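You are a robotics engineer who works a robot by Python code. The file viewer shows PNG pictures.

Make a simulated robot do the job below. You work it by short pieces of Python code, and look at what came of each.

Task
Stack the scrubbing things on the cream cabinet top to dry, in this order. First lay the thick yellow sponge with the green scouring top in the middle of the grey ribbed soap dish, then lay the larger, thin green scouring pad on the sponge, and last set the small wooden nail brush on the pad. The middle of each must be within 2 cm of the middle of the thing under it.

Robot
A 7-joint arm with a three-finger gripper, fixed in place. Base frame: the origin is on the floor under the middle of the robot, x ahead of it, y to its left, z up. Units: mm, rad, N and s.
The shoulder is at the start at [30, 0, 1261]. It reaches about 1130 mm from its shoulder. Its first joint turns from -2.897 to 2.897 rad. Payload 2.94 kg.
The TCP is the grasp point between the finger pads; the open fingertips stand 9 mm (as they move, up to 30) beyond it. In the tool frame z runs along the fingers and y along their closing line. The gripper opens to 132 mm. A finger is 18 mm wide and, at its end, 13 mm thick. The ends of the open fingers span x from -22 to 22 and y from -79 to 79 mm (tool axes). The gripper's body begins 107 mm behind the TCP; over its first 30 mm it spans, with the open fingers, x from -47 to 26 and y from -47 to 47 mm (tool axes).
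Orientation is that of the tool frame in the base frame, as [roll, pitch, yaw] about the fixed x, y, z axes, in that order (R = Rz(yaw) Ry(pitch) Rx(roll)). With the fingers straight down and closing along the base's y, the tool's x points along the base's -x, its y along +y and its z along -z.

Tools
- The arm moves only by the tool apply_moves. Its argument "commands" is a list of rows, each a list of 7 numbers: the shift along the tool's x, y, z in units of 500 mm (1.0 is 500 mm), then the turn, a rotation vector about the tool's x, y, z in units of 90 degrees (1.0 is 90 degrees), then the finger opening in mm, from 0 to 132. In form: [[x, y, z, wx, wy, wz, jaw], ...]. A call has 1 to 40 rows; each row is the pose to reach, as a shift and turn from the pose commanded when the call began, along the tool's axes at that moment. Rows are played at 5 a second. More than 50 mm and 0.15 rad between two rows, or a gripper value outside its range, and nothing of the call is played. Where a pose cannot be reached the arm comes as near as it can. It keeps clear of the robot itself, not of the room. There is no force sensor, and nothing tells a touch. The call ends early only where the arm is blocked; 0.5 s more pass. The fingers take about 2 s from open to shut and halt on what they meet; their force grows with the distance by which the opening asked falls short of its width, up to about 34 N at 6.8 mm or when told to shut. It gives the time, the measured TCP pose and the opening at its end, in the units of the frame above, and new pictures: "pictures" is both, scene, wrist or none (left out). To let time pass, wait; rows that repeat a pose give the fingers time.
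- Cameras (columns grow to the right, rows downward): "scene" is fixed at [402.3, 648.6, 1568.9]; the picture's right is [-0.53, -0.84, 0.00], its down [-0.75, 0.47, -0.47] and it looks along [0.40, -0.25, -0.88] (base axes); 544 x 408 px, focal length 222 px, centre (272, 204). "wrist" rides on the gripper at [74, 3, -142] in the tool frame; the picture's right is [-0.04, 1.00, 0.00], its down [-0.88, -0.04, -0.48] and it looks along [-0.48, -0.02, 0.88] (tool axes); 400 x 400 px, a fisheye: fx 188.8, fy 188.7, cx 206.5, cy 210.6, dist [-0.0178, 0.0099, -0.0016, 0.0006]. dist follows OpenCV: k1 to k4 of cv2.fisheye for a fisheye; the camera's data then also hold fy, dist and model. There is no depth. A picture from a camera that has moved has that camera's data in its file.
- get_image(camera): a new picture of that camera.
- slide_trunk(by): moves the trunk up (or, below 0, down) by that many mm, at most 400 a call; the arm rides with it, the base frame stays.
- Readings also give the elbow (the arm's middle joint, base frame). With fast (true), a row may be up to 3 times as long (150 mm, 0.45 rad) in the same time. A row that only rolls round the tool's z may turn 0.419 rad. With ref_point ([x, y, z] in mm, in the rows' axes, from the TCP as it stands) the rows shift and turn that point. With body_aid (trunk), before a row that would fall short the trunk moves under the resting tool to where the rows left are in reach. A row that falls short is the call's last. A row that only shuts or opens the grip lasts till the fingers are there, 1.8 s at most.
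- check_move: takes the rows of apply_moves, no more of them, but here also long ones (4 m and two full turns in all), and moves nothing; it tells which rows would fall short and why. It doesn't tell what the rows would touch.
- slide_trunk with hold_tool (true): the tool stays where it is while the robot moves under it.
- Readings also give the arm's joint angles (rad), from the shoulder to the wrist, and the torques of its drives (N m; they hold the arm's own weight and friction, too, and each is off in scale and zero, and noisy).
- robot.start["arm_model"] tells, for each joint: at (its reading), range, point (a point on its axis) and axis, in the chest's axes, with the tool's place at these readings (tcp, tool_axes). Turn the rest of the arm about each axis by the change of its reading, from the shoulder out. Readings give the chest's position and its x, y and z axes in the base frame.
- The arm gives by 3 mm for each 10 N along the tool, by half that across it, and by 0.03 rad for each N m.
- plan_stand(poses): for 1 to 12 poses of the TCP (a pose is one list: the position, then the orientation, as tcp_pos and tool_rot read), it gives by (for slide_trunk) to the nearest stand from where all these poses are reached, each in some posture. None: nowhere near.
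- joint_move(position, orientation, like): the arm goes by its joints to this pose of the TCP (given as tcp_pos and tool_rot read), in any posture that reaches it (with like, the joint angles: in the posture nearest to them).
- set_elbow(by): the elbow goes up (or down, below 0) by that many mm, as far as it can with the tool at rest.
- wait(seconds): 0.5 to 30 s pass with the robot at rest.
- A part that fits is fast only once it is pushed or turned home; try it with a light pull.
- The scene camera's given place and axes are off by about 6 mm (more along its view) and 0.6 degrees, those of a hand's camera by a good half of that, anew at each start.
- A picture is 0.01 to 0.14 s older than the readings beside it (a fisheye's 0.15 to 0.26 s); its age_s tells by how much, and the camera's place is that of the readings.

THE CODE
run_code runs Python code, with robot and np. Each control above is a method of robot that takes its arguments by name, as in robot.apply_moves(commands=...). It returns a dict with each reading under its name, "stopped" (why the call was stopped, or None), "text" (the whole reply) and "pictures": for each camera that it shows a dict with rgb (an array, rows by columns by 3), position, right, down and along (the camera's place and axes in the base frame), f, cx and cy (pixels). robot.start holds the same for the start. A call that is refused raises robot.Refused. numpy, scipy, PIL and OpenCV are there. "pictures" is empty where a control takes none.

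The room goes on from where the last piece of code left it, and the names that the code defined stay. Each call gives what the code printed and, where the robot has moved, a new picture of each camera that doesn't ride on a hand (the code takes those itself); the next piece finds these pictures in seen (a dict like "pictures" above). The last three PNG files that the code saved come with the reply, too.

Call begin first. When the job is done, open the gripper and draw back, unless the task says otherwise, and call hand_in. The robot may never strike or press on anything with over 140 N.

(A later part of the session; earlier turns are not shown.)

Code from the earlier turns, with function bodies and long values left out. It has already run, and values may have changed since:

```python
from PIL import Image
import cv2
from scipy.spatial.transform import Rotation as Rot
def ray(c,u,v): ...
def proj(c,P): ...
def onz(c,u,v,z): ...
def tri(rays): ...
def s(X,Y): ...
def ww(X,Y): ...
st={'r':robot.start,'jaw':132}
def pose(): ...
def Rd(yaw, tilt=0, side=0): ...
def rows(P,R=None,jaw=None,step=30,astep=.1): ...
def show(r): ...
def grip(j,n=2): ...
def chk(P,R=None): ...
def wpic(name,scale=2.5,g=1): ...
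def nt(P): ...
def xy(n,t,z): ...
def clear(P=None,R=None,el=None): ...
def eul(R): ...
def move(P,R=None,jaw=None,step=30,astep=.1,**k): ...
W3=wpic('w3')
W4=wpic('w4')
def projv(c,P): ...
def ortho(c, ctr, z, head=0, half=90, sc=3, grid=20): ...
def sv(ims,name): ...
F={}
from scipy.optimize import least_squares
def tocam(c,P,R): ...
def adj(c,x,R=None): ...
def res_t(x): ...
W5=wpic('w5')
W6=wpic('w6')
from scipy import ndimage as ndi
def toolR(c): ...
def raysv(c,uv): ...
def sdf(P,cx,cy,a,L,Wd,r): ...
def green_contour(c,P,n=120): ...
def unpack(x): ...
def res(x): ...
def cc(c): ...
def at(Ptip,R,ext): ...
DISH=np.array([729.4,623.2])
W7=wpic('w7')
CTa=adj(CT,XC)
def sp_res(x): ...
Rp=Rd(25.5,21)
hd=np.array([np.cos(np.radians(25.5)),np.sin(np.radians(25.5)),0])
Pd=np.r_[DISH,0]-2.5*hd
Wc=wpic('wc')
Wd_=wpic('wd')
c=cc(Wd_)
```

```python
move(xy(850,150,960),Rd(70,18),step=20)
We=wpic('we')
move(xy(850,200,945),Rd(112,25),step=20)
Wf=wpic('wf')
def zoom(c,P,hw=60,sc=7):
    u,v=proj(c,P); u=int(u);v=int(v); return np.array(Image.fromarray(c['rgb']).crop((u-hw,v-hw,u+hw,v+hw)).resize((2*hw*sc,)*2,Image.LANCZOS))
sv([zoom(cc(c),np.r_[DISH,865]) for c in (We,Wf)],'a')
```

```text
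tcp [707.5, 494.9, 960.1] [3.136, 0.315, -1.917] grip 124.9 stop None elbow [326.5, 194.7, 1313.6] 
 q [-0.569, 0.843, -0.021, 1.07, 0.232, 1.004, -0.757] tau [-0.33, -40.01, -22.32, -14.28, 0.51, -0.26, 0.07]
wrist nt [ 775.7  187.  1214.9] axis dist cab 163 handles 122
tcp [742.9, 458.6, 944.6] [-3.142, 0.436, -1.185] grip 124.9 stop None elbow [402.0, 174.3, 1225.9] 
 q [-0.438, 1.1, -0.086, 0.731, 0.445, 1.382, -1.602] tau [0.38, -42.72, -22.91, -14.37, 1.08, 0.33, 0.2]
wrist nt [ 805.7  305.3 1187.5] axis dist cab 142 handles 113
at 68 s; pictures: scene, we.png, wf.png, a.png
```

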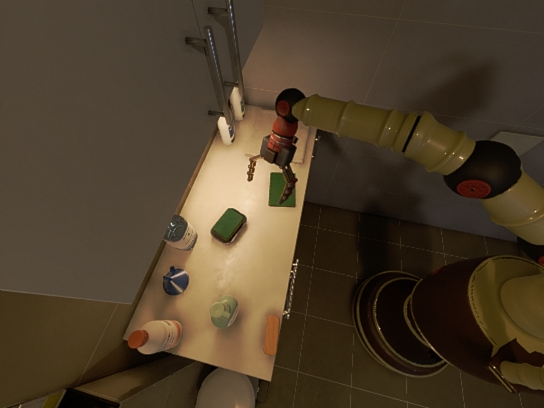

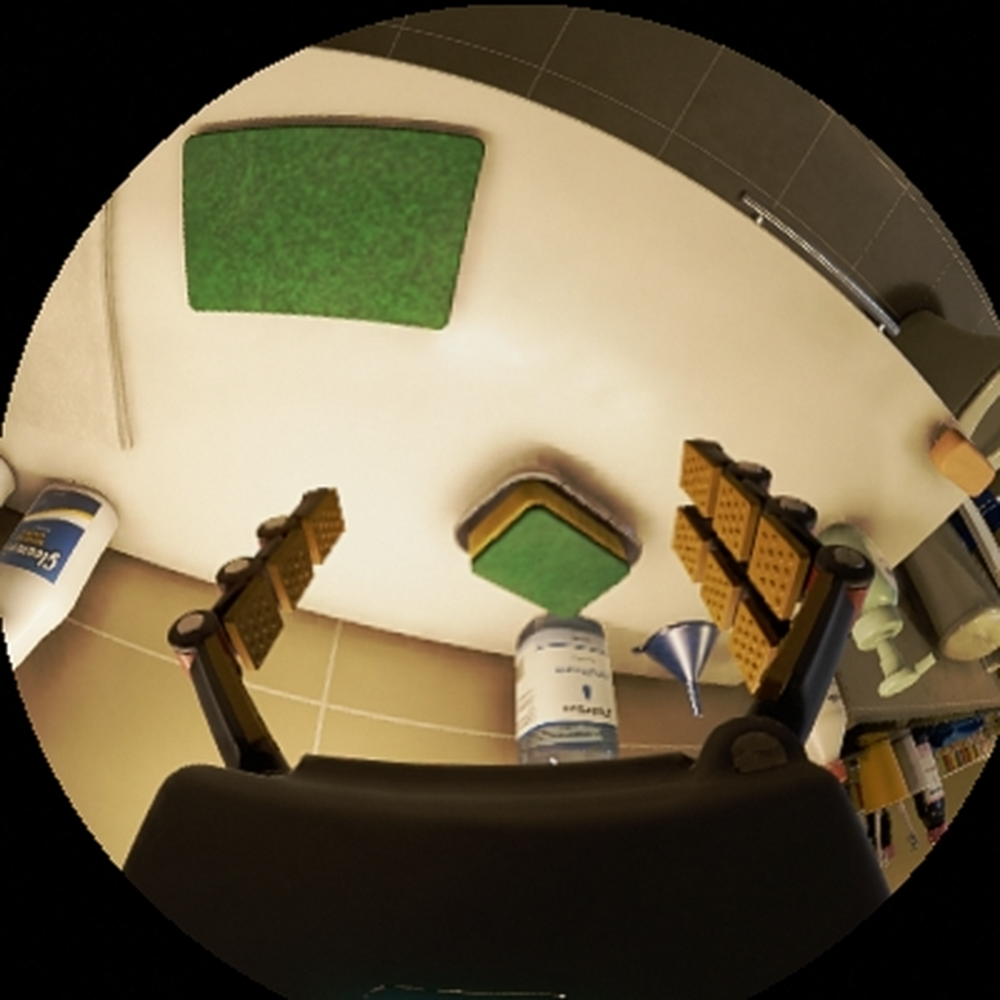

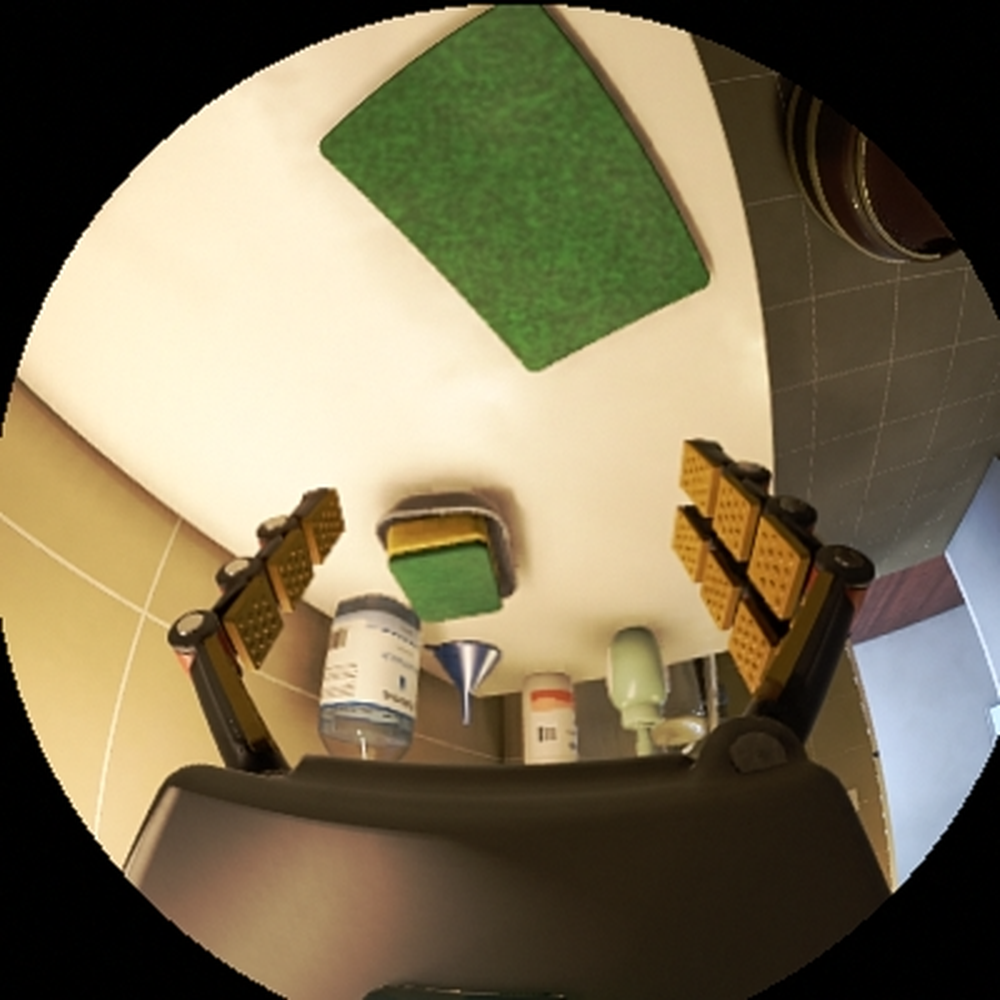

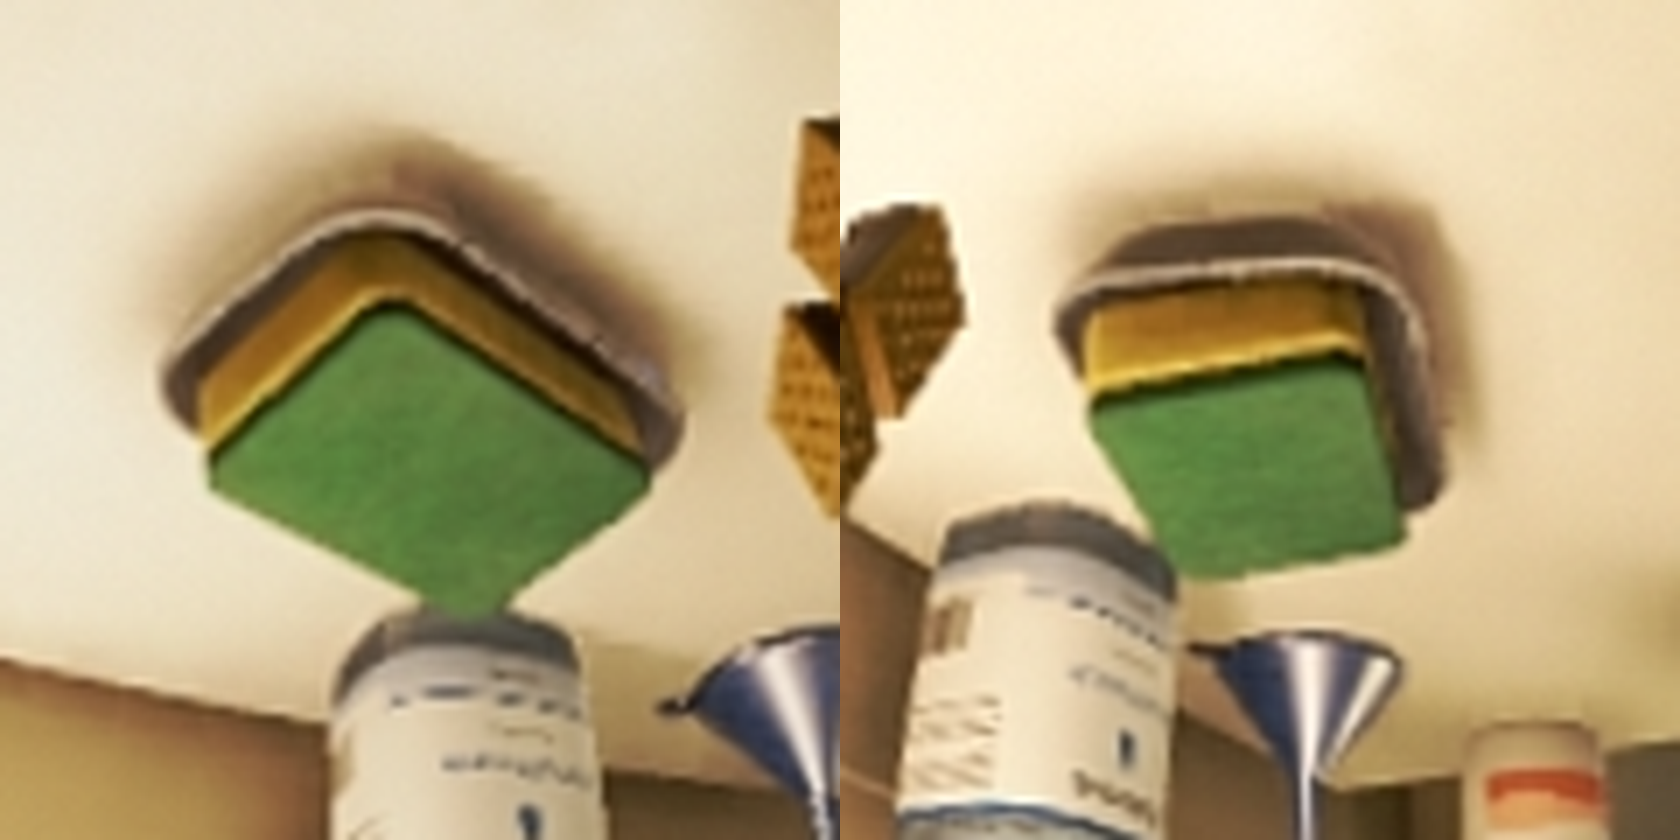

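```python
def top_contour(c,P,n=150,gmin=None):
    im=cv2.resize(c['rgb'],None,fx=4,fy=4,interpolation=cv2.INTER_CUBIC).astype(float)
    u,v=((proj(c,P)+.5)*4).astype(int); g0=np.median(im[v-8:v+8,u-8:u+8,1])
    m=(im[...,1]>im[...,0]*1.03)&(im[...,1]>.68*g0)&(im[...,0]<165)&(im[...,1]>im[...,2]*1.3)
    m=ndi.binary_opening(m,iterations=3); lab,_=ndi.label(m); m=ndi.binary_fill_holes(lab==lab[v,u])
    C=max(cv2.findContours(m.astype(np.uint8),cv2.RETR_EXTERNAL,cv2.CHAIN_APPROX_NONE)[0],key=len)[:,0,:]
    uv=(C+.5)/4-.5; uv=uv[np.hypot(uv[:,0]-c['cx'],uv[:,1]-c['cy'])<200]
    return uv[::max(1,len(uv)//n)]
def fit_top(cs,C0,head,L,Wd,r):
    ob=[(c,top_contour(c,C0)) for c in cs]
    def rs(x):
        R=Rot.from_euler('z',x[3],degrees=True)*Rot.from_euler('xy',x[4:6],degrees=True); out=[]
        for c,uv in ob:
            o=R.inv().apply(c['position']-x[:3]); d=R.inv().apply(raysv(c,uv))
            out.append(sdf(o-d*(o[2]/d[:,2])[:,None],0,0,0,x[6],x[7],r))
        return np.concatenate(out+[[(x[6]-L)*3,(x[7]-Wd)*3]])
    h=least_squares(rs,np.r_[C0,head,0,0,L,Wd],loss='soft_l1')
    print('centre',h.x[:3],'head %.1f roll %.1f pitch(-: far side up) %.1f'%tuple(h.x[3:6]),'size',h.x[6:],'res',np.median(abs(h.fun))); return h.x
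SP=fit_top([cc(c) for c in (Wd_,We,Wf)],np.r_[DISH,878],25.5,64,94,8)
print('offset along/left',(SP[:2]-DISH)@hd[:2],(SP[:2]-DISH)@[-hd[1],hd[0]])
_=fit_top([cc(c) for c in (W3,W5,W6,W7)],np.r_[546,563,869],106.7,64,94,8)
PD=fit_top([cc(c) for c in (W3,W4,F[96],Wd_,We,Wf)],np.r_[758,381,845],145,150,102,6)
```

```text
centre [728.9 623.6 882.3] head 24.2 roll -1.8 pitch(-: far side up) -8.4 size [61.8 93.2] res 0.3894203885762515
offset along/left -0.24253456383260708 0.5915133842922257
centre [547.6 564.7 866. ] head 106.8 roll 0.4 pitch(-: far side up) -0.8 size [62.8 93.2] res 0.3133417843744315
centre [760.8 383.8 845. ] head 145.2 roll -0.5 pitch(-: far side up) -0.2 size [147.9  97.3] res 0.6365462165558604
at 68 s; pictures: none, as the robot has not moved
```

```python
move(xy(850,130,955),Rd(60,19),step=20)
Rg=Rd(24.8,19)
Pg=np.r_[DISH+0.5*hd[:2],0]+[0,0,883-5]-Rg.apply([0,0,18.5])
print(Pg,Pg+Rg.apply([0,0,24.5]),Pg+Rg.apply([22,0,24.5]))
move(Pg+[0,0,35]-25*hd,Rg,jaw=112,step=15)
move(Pg+[0,0,20],Rg,step=8)
move(Pg,Rg,step=5)
Wg=wpic('wg')
grip(100,2);grip(90,4)
move(pose()[0]+[0,0,12]-2*hd,Rg,step=3)
Wh=wpic('wh')
sv([np.array(Image.fromarray(c['rgb']).crop((120,130,290,250)).resize((850,600),Image.LANCZOS)) for c in (Wg,Wh)],'a')
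```

```text
tcp [693.1, 510.5, 955.6] [-3.136, 0.331, -2.095] grip 124.9 stop None elbow [311.8, 200.2, 1326.8] 
 q [-0.613, 0.778, 0.03, 1.131, 0.169, 0.897, -0.518] tau [0.63, -38.87, -21.79, -13.94, 0.56, -0.43, 0.01]
wrist nt [ 766.5  150.2 1209. ] axis dist cab 172 handles 132
[724.4 620.9 895.5] [731.6 624.2 872.3] [712.7 615.5 865.2]
tcp [701.4, 610.7, 929.4] [-3.14, 0.329, -2.707] grip 112.0 stop None elbow [316.5, 280.4, 1242.4] 
 q [-0.77, 1.042, -0.051, 0.799, -0.127, 1.037, 0.382] tau [0.62, -43.4, -23.18, -14.08, -0.04, -0.59, 0.02]
wrist nt [ 846.6   34.  1183. ] axis dist cab 103 handles 138
tcp [722.3, 620.2, 915.4] [-3.141, 0.334, -2.704] grip 112.0 stop None elbow [337.8, 290.8, 1193.4] 
 q [-0.759, 1.178, -0.094, 0.63, -0.115, 1.105, 0.358] tau [0.23, -45.4, -24.08, -14.56, -0.1, -0.56, 0.06]
wrist nt [ 866.7   42.1 1168.6] axis dist cab 92 handles 132
tcp [725.4, 621.5, 895.2] [3.142, 0.331, -2.714] grip 112.0 stop None elbow [338.9, 292.8, 1182.9] 
 q [-0.759, 1.199, -0.084, 0.621, -0.119, 1.087, 0.37] tau [0.33, -45.36, -23.74, -14.55, -0.14, -0.58, 0.09]
wrist nt [ 870.9   42.9 1148.7] axis dist cab 101 handles 143
tcp [726.1, 622.1, 895.4] [3.142, 0.329, -2.714] grip 100.1 stop None elbow [338.2, 295.0, 1183.0] 
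 q [-0.759, 1.201, -0.086, 0.618, -0.119, 1.091, 0.37] tau [0.35, -46.06, -24.12, -14.14, -0.1, -0.59, 0.07]
tcp [724.5, 621.2, 895.1] [-3.142, 0.326, -2.713] grip 90.4 stop None elbow [338.2, 295.0, 1183.0] 
 q [-0.759, 1.201, -0.086, 0.618, -0.119, 1.093, 0.37] tau [0.36, -44.89, -23.04, -13.49, -0.16, -0.54, 0.08]
tcp [724.6, 620.3, 907.2] [3.138, 0.331, -2.714] grip 90.4 stop None elbow [336.3, 292.1, 1193.5] 
 q [-0.759, 1.173, -0.082, 0.641, -0.117, 1.089, 0.37] tau [0.24, -45.79, -24.39, -14.41, -0.09, -0.6, 0.03]
wrist nt [ 869.1   44.2 1160.7] axis dist cab 94 handles 135
at 81 s; pictures: scene, wg.png, wh.png, a.png
```

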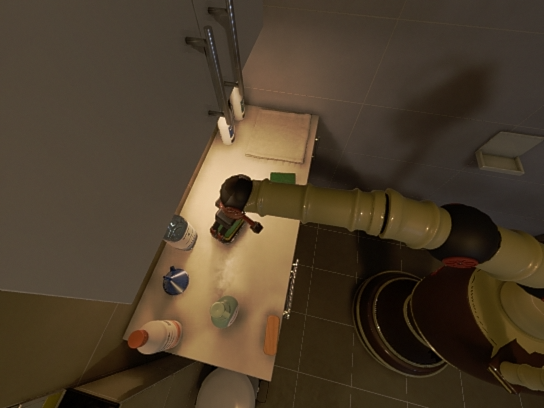

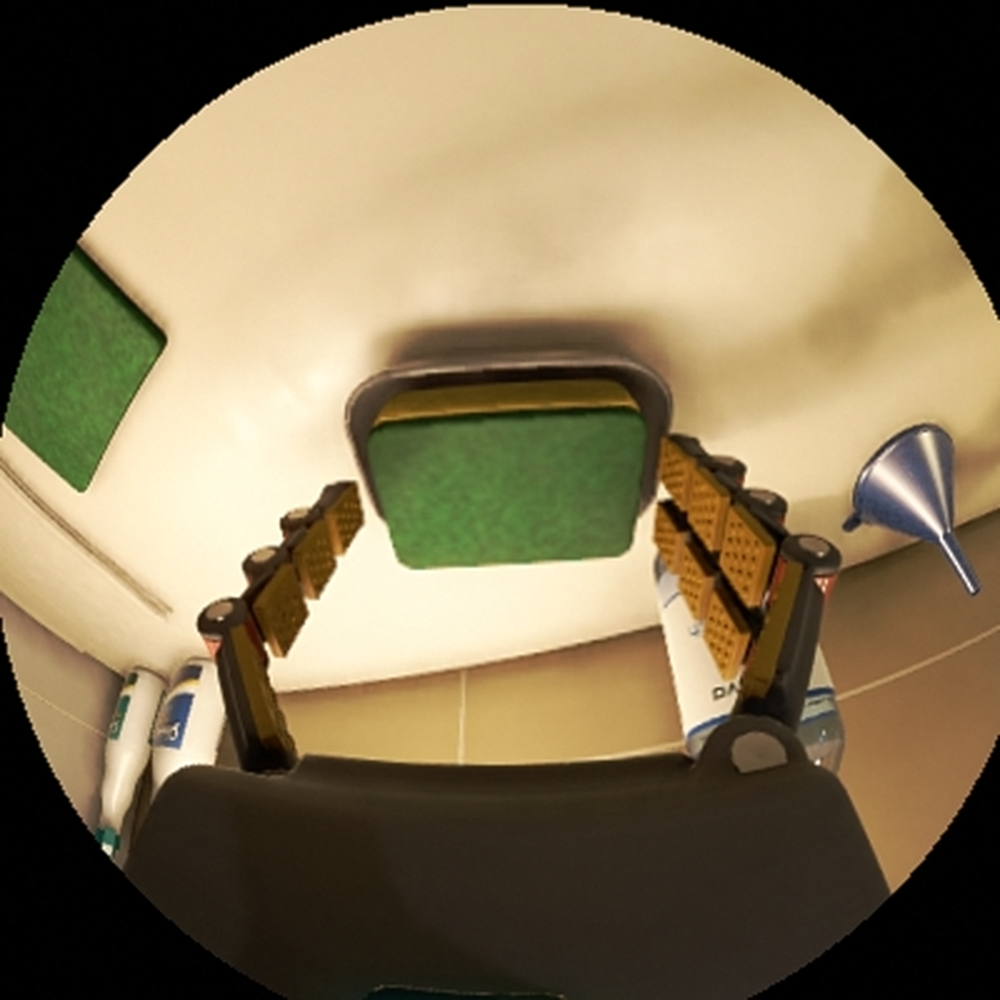

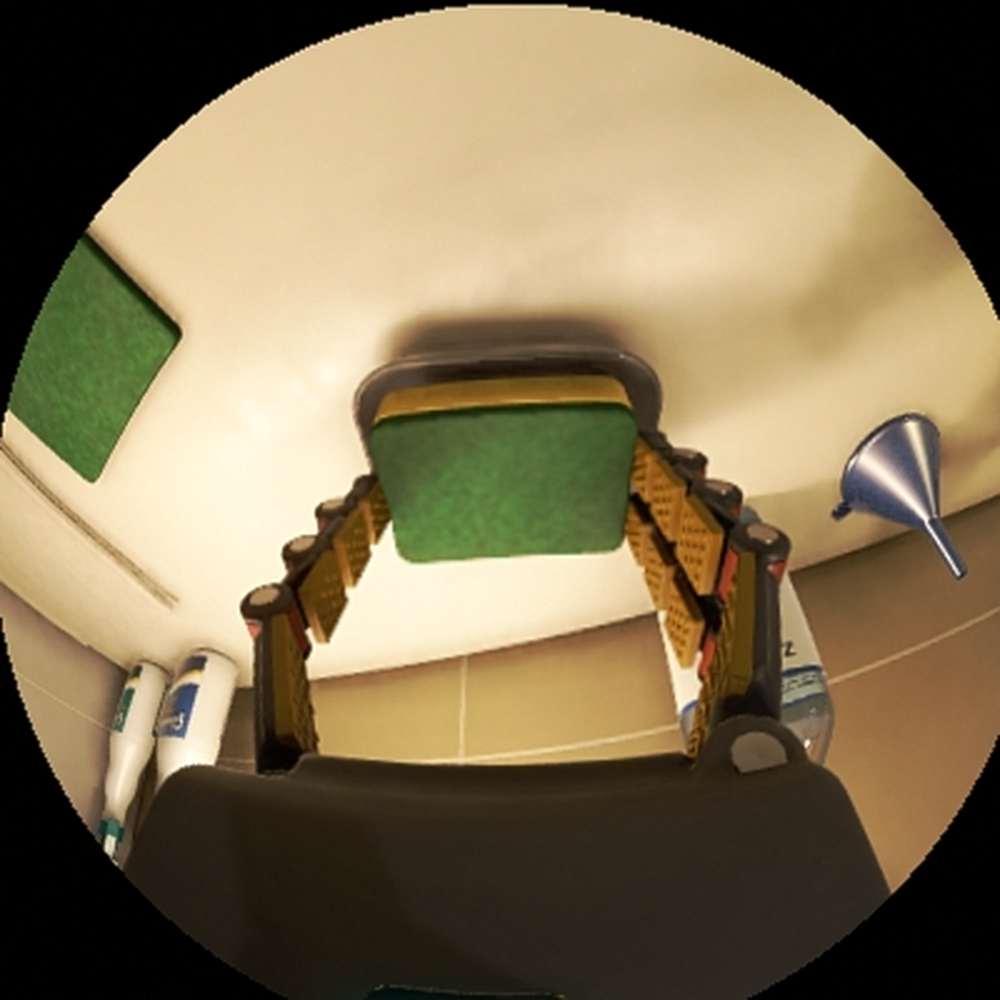

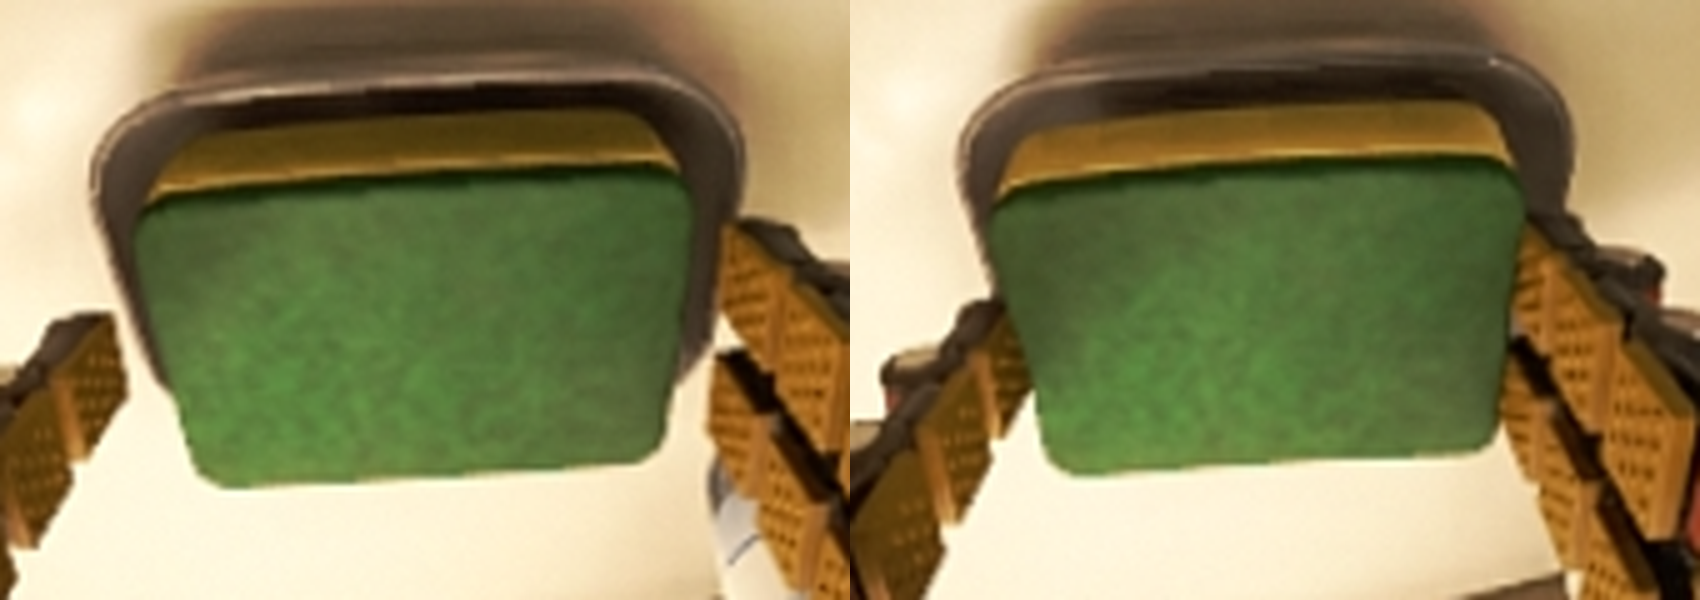

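```python
def sp_fit(vs):
    def rs(x):
        R=Rot.from_euler('y',x[2]); C=np.array([x[0],0,x[1]])
        return [proj(CTa,C+R.apply(L))[1]-(130+v/5-.5) for L,v in zip([(31.5,0,30),(32,0,0),(-32,0,0)],vs)]+[(x[1]-13.5)/2]
    h=least_squares(rs,[0,12,0]);print(h.x[:2],np.degrees(h.x[2]),h.fun);return h.x
sp_fit((115,188,476)); x=sp_fit((106,177,461))
tl=np.degrees(x[2])-1; tl=float(np.clip(tl,12,20))
Rp=Rd(25,tl)
bot=np.array([x[0],0,x[1]])+Rot.from_euler('y',x[2]).apply([0,0,30])
Pp=np.r_[DISH-0.5*hd[:2],848]-Rp.apply(bot); print(tl,Pp,Pp+Rp.apply([22,0,24.5])); clear(Pp+[0,0,10],Rp)
move(Pp+[0,0,12],Rp,step=3,astep=.03)
move(Pp,Rp,step=3)
Wi=wpic('wi')
sv([np.array(Image.fromarray(c['rgb']).crop((120,130,290,250)).resize((850,600),Image.LANCZOS)) for c in (Wh,Wi)],'a')
c=cc(Wi); sv([ortho(c,DISH,z,25.5,half=80,sc=4,grid=10) for z in (861,879)],'b')
```

```text
[ 0.9 13.3] 12.577448324704305 [ 0.1 -0.  -0.1 -0.1]
[ 2.7 14.2] 13.822897716687269 [-0.5  0.1  0.4  0.3]
12.822897716687269 [729.  623.  892.4] [714.5 616.2 863.7]
wrist nt [ 900.1   54.6 1163.7] axis dist cab 70 handles 122
Traceback (most recent call last):
  File "code25", line 12, in <module>
    move(Pp+[0,0,12],Rp,step=3,astep=.03)
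    ~~~~^^^^^^^^^^^^^^^^^^^^^^^^^^^^^^^^^
  File "code9", line 5, in move
    if 'every row is in reach' not in t: raise RuntimeError(t)
                                         ^^^^^^^^^^^^^^^^^^^^^
RuntimeError: would fall short: row 3, 4 (row 3: the arm is stretched; short by 4.0 mm and 0.035 rad; no clear posture reaches the last pose from here; it does with the tool turned by [0.489, -0.175, 0.087] rad about the base axes; with body_aid the robot looks for a place from which the rows are in reach)
at 81 s; pictures: scene
```

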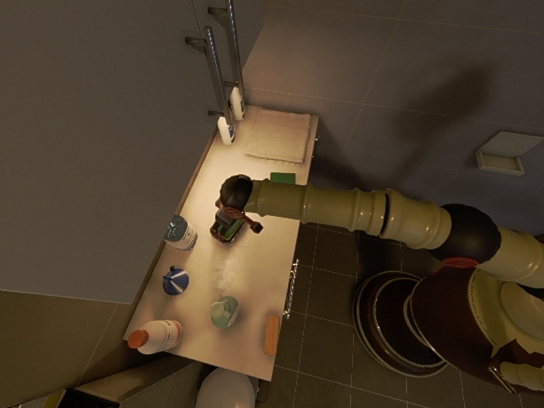

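```python
r=robot.slide_trunk(by=110,hold_tool=True); st['r']=r; print(r['text']); clear()
for tl in (12,13,14,15,16):
    Rp=Rd(25,tl); Pp=np.r_[DISH-0.5*hd[:2],848]-Rp.apply(bot); print(tl); chk(Pp+[0,0,10],Rp); chk(Pp,Rp)
```

```text
time_s: 83.5
tcp_pos: [724.3, 620.0, 906.9]
tool_rot: [3.135, 0.335, -2.708]
grip_width: 90.4
joint angles: [-0.757, 1.241, -0.07, 0.745, -0.126, 0.899, 0.386]
joint torques: [0.49, -46.68, -23.67, -14.04, -0.12, -0.58, 0.04]
elbow: [344.8, 301.0, 1271.2]
trunk travel left (down, up): [-215.0, 325.0]
chest position: [6.4, 6.8, 1145.8]
chest axes: [[1.0, 0.0, -0.0057], [0.0, 1.0, -0.0058], [0.0057, 0.0058, 1.0]]
wrist nt [ 867.2   45.  1160. ] axis dist cab 96 handles 135
12
would fall short: row 2 (row 2: the arm is stretched; short by 3.0 mm and 0.052 rad; no clear posture reaches the last pose from here; it does with the tool turned by [0.489, -0.192, 0.07] rad about the base axes; with body_aid the robot looks for a place from which the rows are in reach)
would fall short: row 2 (row 2: the arm is stretched; short by 6.0 mm and 0.052 rad; no clear posture reaches the last pose from here; it does with the tool turned by [0.489, -0.192, 0.07] rad about the base axes; with body_aid the robot looks for a place from which the rows are in reach)
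13
every row is in reach
would fall short: row 2 (row 2: the arm is stretched; short by 5.0 mm and 0.035 rad; no clear posture reaches the last pose from here; it does with the tool turned by [0.489, -0.192, 0.087] rad about the base axes; with body_aid the robot looks for a place from which the rows are in reach)
14
every row is in reach
every row is in reach
15
every row is in reach
every row is in reach
16
every row is in reach
every row is in reach
at 83 s; pictures: scene
```

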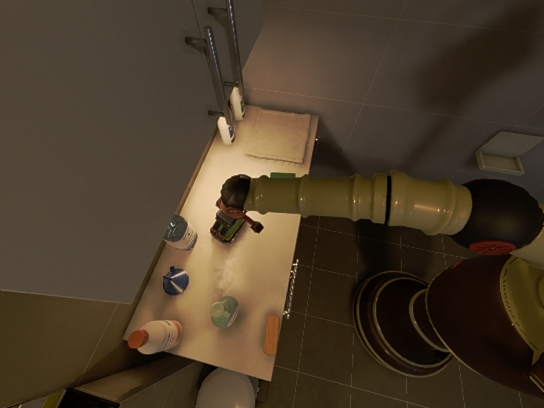

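```python
Rp=Rd(25,14.5); Pp=np.r_[DISH-1*hd[:2],848]-Rp.apply(bot); print(Pp,Pp+Rp.apply([22,0,24.5]))
move(Pp+[0,0,13],Rp,step=3,astep=.02)
move(Pp,Rp,step=3)
Wi=wpic('wi'); show(st['r'])
sv([np.array(Image.fromarray(c['rgb']).crop((120,130,290,250)).resize((850,600),Image.LANCZOS)) for c in (Wh,Wi)],'a')
c=cc(Wi); sv([ortho(c,DISH,z,25.5,half=80,sc=4,grid=10) for z in (861,879)],'b')
```

```text
[727.4 622.2 892.4] [713.6 615.8 863.2]
tcp [727.1, 625.2, 907.3] [-3.135, 0.246, -2.702] grip 90.4 stop None elbow [359.6, 308.1, 1189.2] 
 q [-0.752, 1.48, -0.18, 0.401, -0.087, 1.199, 0.337] tau [0.0, -47.7, -23.78, -14.04, -0.11, -0.57, 0.1]
wrist nt [ 895.4   48.3 1167.2] axis dist cab 70 handles 125
tcp [728.0, 620.8, 892.8] [3.139, 0.255, -2.708] grip 90.4 stop None elbow [357.6, 307.3, 1199.7] 
 q [-0.749, 1.431, -0.145, 0.485, -0.084, 1.119, 0.34] tau [1.22, -45.6, -22.48, -12.9, -0.07, -0.31, -0.02]
wrist nt [ 890.    53.2 1152.1] axis dist cab 85 handles 131
tcp [728.0, 620.5, 892.6] [3.137, 0.253, -2.708] grip 90.4 stop None elbow [357.6, 307.3, 1199.7] 
 q [-0.749, 1.433, -0.145, 0.485, -0.082, 1.119, 0.34] tau [1.07, -44.78, -22.58, -13.1, -0.11, -0.16, 0.04]
at 87 s; pictures: scene, wi.png, a.png, b.png
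```

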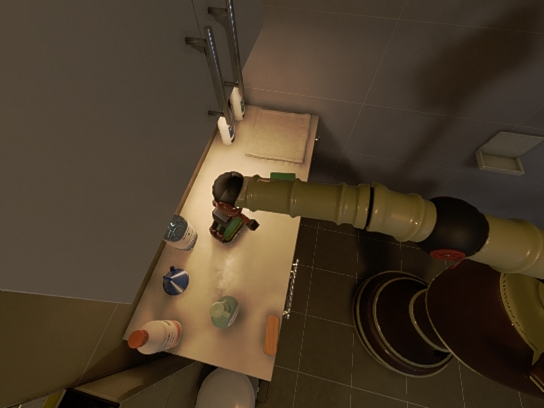

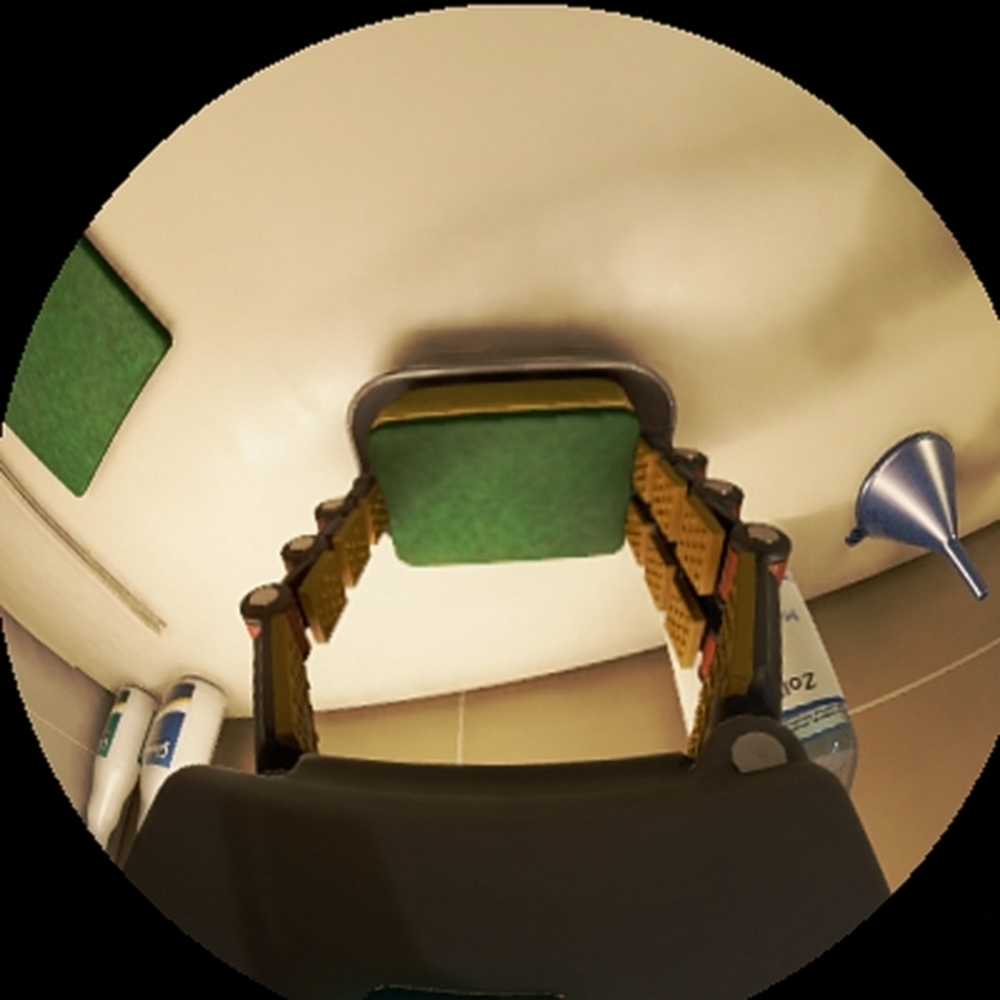

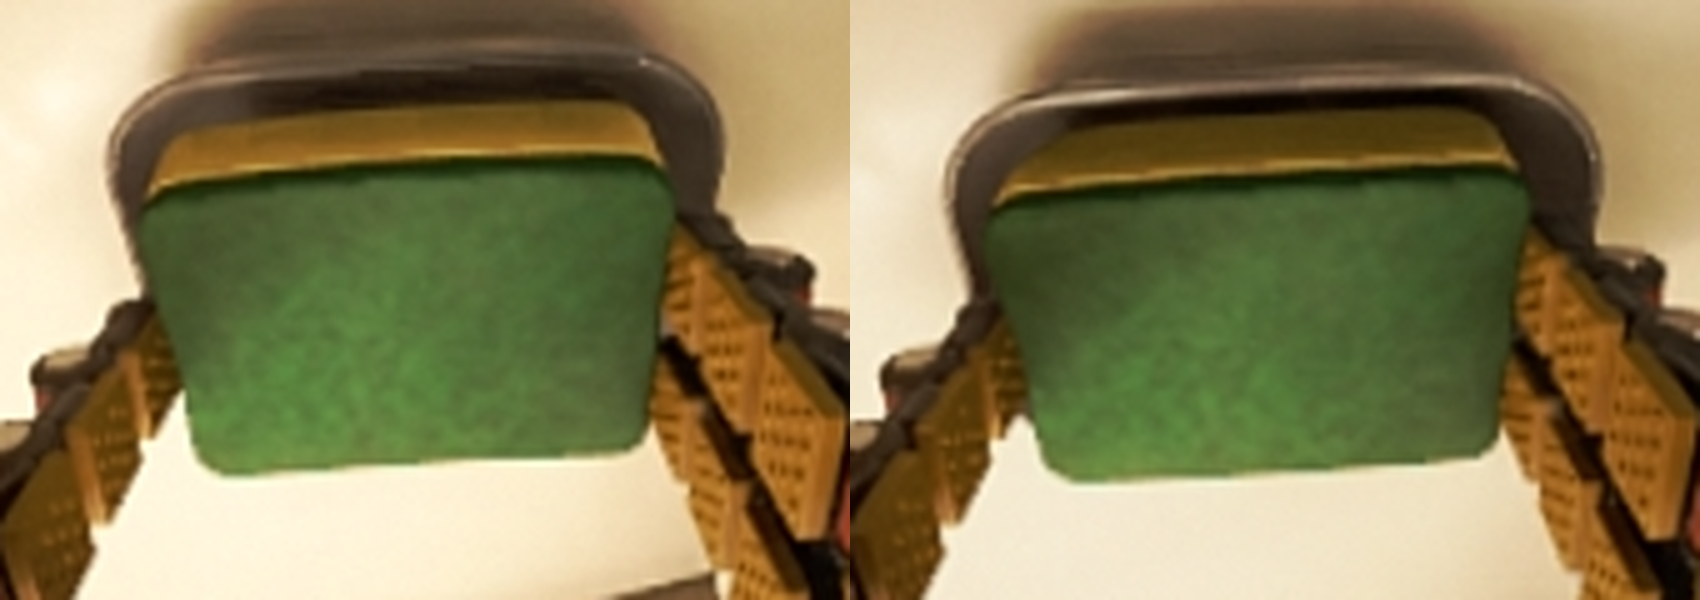

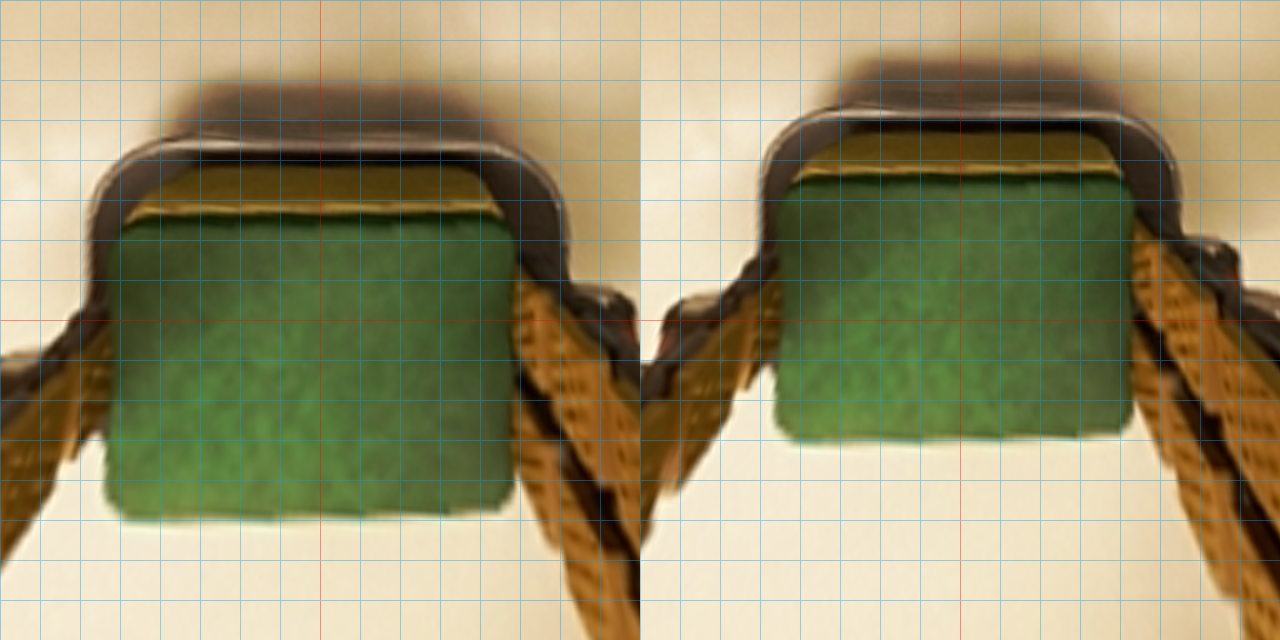

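```python
lf=np.array([-hd[1],hd[0],0])
move(pose()[0]+1*hd+1.5*lf+[0,0,.5],Rp)
grip(97,3);grip(110,3)
move(pose()[0]+[0,0,22]-8*hd,Rd(25,16),step=8)
move(np.r_[DISH,945]-55*hd,Rd(25.5,18),jaw=125,step=15)
Wj=wpic('wj')
move(xy(850,150,960),Rd(70,18),step=20)
Wk=wpic('wk')
move(xy(835,200,945),Rd(112,22),step=20)
Wl=wpic('wl')
sv([zoom(cc(c),np.r_[DISH,865],55,5) for c in (Wj,Wk,Wl)],'a')
SP=fit_top([cc(c) for c in (Wj,Wk,Wl)],np.r_[DISH,878],25.5,63,93.5,8)
```

```text
tcp [727.6, 621.9, 891.9] [3.138, 0.25, -2.709] grip 90.4 stop None elbow [357.3, 305.4, 1192.4] 
 q [-0.749, 1.452, -0.154, 0.457, -0.082, 1.138, 0.339] tau [0.41, -45.95, -22.89, -13.13, -0.1, -0.53, 0.06]
wrist nt [ 891.7   52.7 1151.6] axis dist cab 85 handles 131
tcp [728.4, 622.9, 892.1] [-3.133, 0.254, -2.706] grip 97.8 stop None elbow [359.0, 308.7, 1190.7] 
 q [-0.752, 1.463, -0.157, 0.442, -0.093, 1.147, 0.344] tau [0.29, -47.13, -23.99, -14.08, -0.02, -0.49, 0.05]
tcp [728.0, 622.6, 891.1] [-3.137, 0.258, -2.704] grip 109.8 stop None elbow [357.6, 303.6, 1209.7] 
 q [-0.75, 1.422, -0.14, 0.499, -0.091, 1.107, 0.346] tau [0.62, -46.68, -24.05, -14.19, -0.03, -0.48, 0.06]
tcp [719.3, 618.4, 914.7] [-3.141, 0.278, -2.707] grip 109.8 stop None elbow [348.9, 298.6, 1251.1] 
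 q [-0.756, 1.293, -0.099, 0.654, -0.101, 1.023, 0.361] tau [0.46, -46.35, -23.4, -13.79, -0.05, -0.6, 0.06]
wrist nt [ 876.9   45.9 1172.4] axis dist cab 81 handles 125
tcp [680.6, 599.0, 944.0] [3.137, 0.321, -2.698] grip 124.4 stop None elbow [318.4, 281.5, 1343.5] 
 q [-0.775, 1.021, 0.003, 0.991, -0.136, 0.817, 0.408] tau [-0.13, -44.29, -22.92, -13.37, -0.01, -0.54, 0.07]
wrist nt [ 824.7   30.5 1198.3] axis dist cab 120 handles 145
tcp [709.5, 495.3, 958.7] [3.138, 0.316, -1.921] grip 124.4 stop None elbow [352.3, 206.2, 1383.2] 
 q [-0.567, 0.904, 0.052, 1.114, 0.262, 0.829, -0.808] tau [0.26, -41.64, -21.68, -12.68, 0.54, -0.36, 0.05]
wrist nt [ 776.8  187.4 1213.4] axis dist cab 162 handles 121
tcp [731.3, 448.4, 946.4] [3.141, 0.382, -1.181] grip 124.4 stop None elbow [405.0, 181.2, 1321.1] 
 q [-0.449, 1.08, 0.007, 0.876, 0.415, 1.18, -1.676] tau [0.73, -44.03, -22.31, -12.41, 0.78, 0.17, 0.11]
wrist nt [ 795.8  292.3 1195.1] axis dist cab 150 handles 114
centre [730.  623.2 879.1] head 25.3 roll -3.1 pitch(-: far side up) -3.7 size [62.2 93.3] res 0.38231604246212214
at 99 s; pictures: scene, wk.png, wl.png, a.png
```

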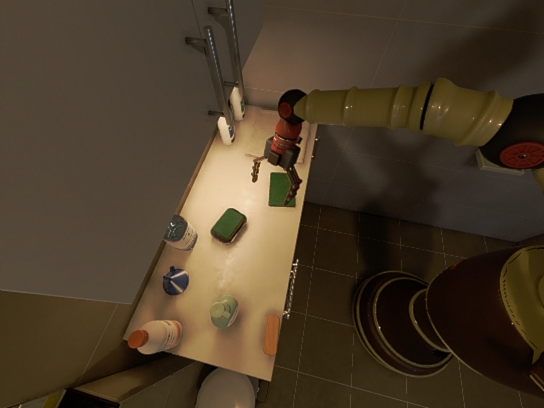

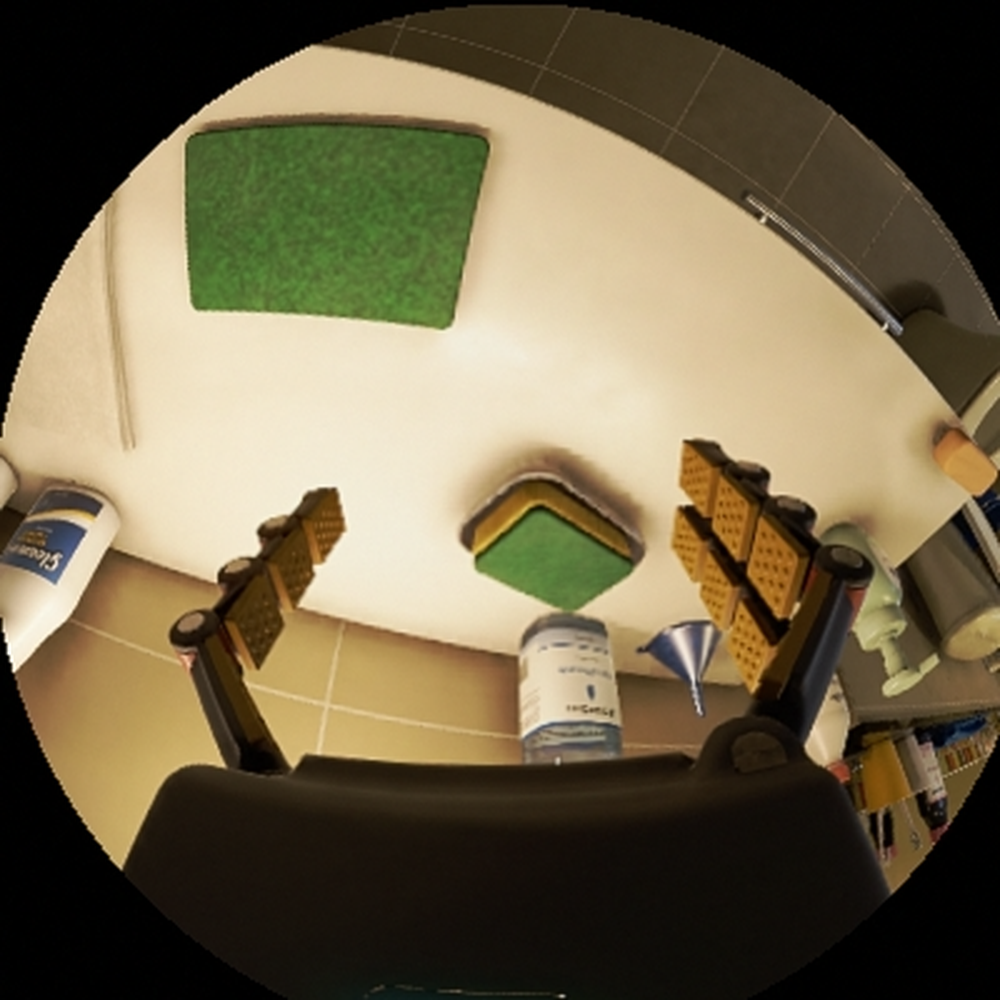

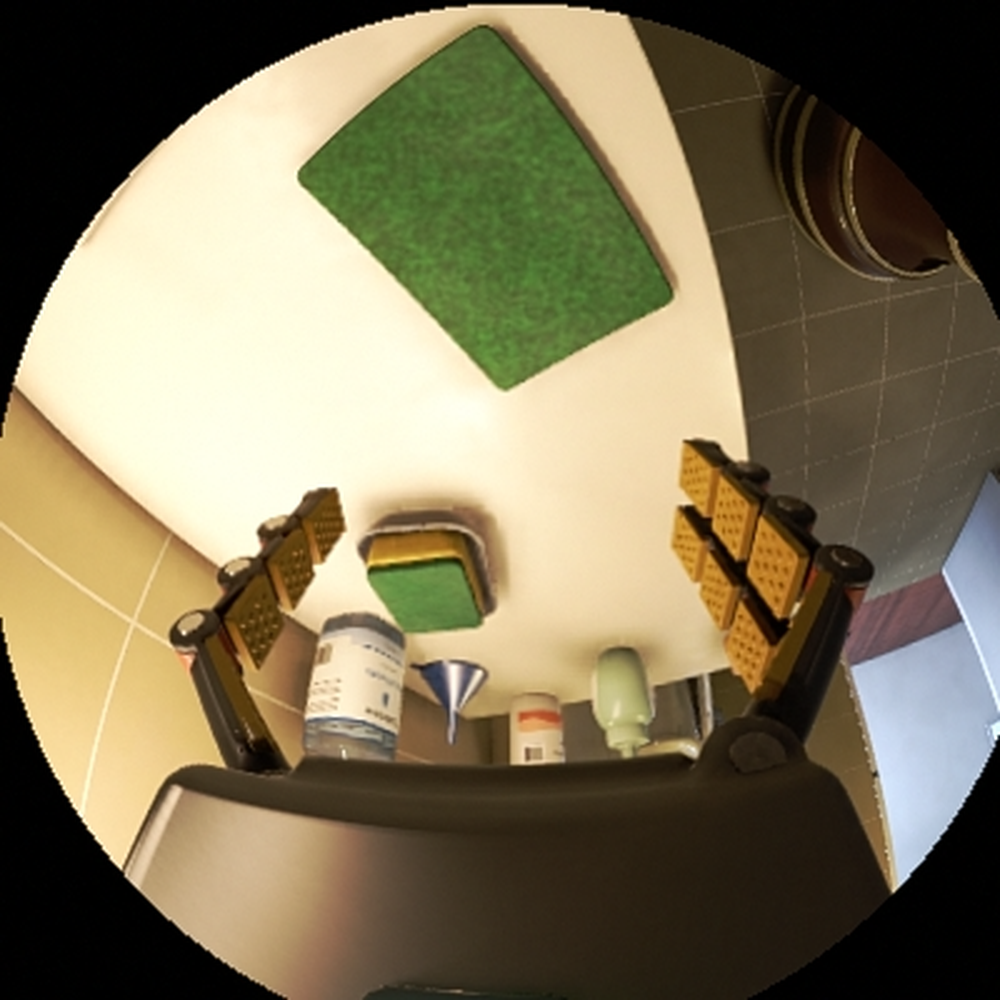

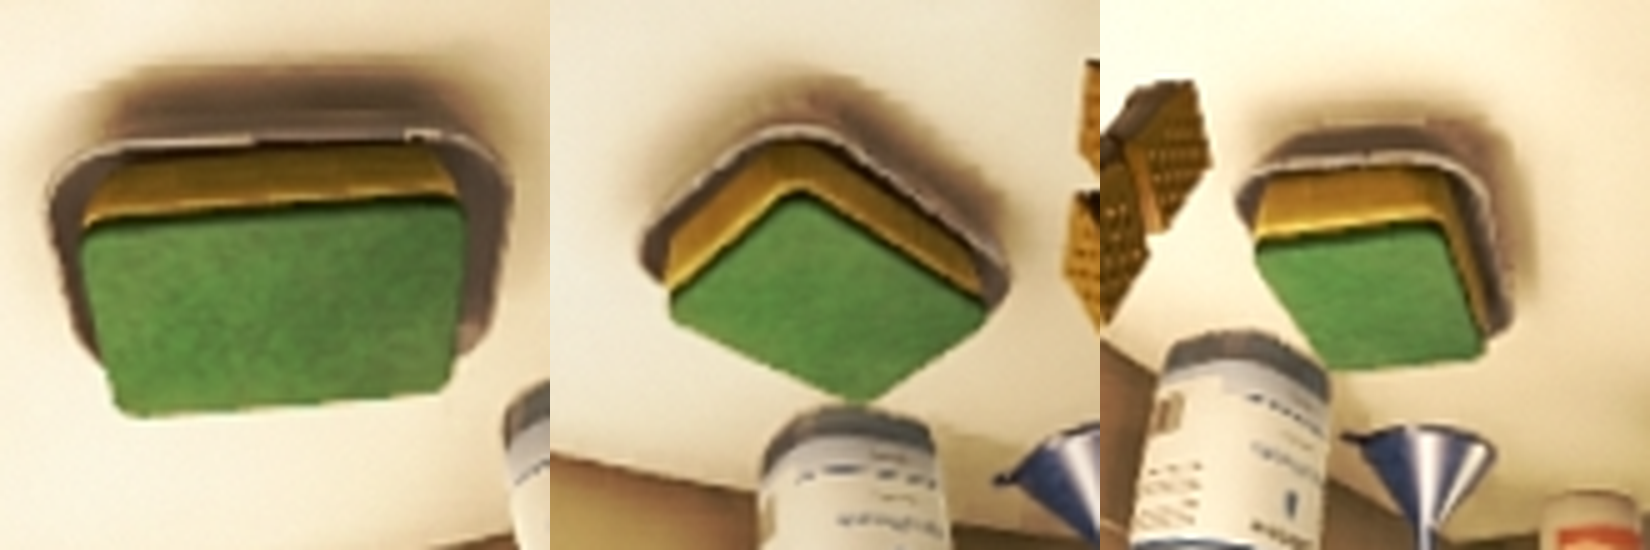

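```python
sv([ortho(cc(c),DISH+50*lf[:2],850,25.5,half=140,sc=2,grid=20) for c in (W4,Wk,Wl)],'a')
Rq=Rd(145.2,0)
move([760.3,383,930],Rq,jaw=114,step=15)
Wm=wpic('wm')
PD=fit_top([cc(c) for c in (Wk,Wl,Wm,We,Wf)],np.r_[758,381,845],145,149,99,6)
sv([ortho(cc(Wm),PD[:2],PD[2],PD[3],half=90,sc=4,grid=10)],'b')
```

```text
tcp [759.1, 382.6, 930.1] [-3.138, 0.0, -0.608] grip 114.4 stop None elbow [398.5, 190.8, 1317.3] 
 q [-0.482, 1.082, 0.012, 0.853, 0.002, 1.185, -2.053] tau [0.63, -43.9, -22.41, -12.8, 0.08, 0.06, 0.04]
wrist nt [ 806.4  266.4 1198.1] axis dist cab 139 handles 98
centre [761.  383.8 843.8] head 144.9 roll -0.3 pitch(-: far side up) 0.4 size [148.4  98.1] res 0.5729467274637239
at 102 s; pictures: scene, a.png, wm.png, b.png
```

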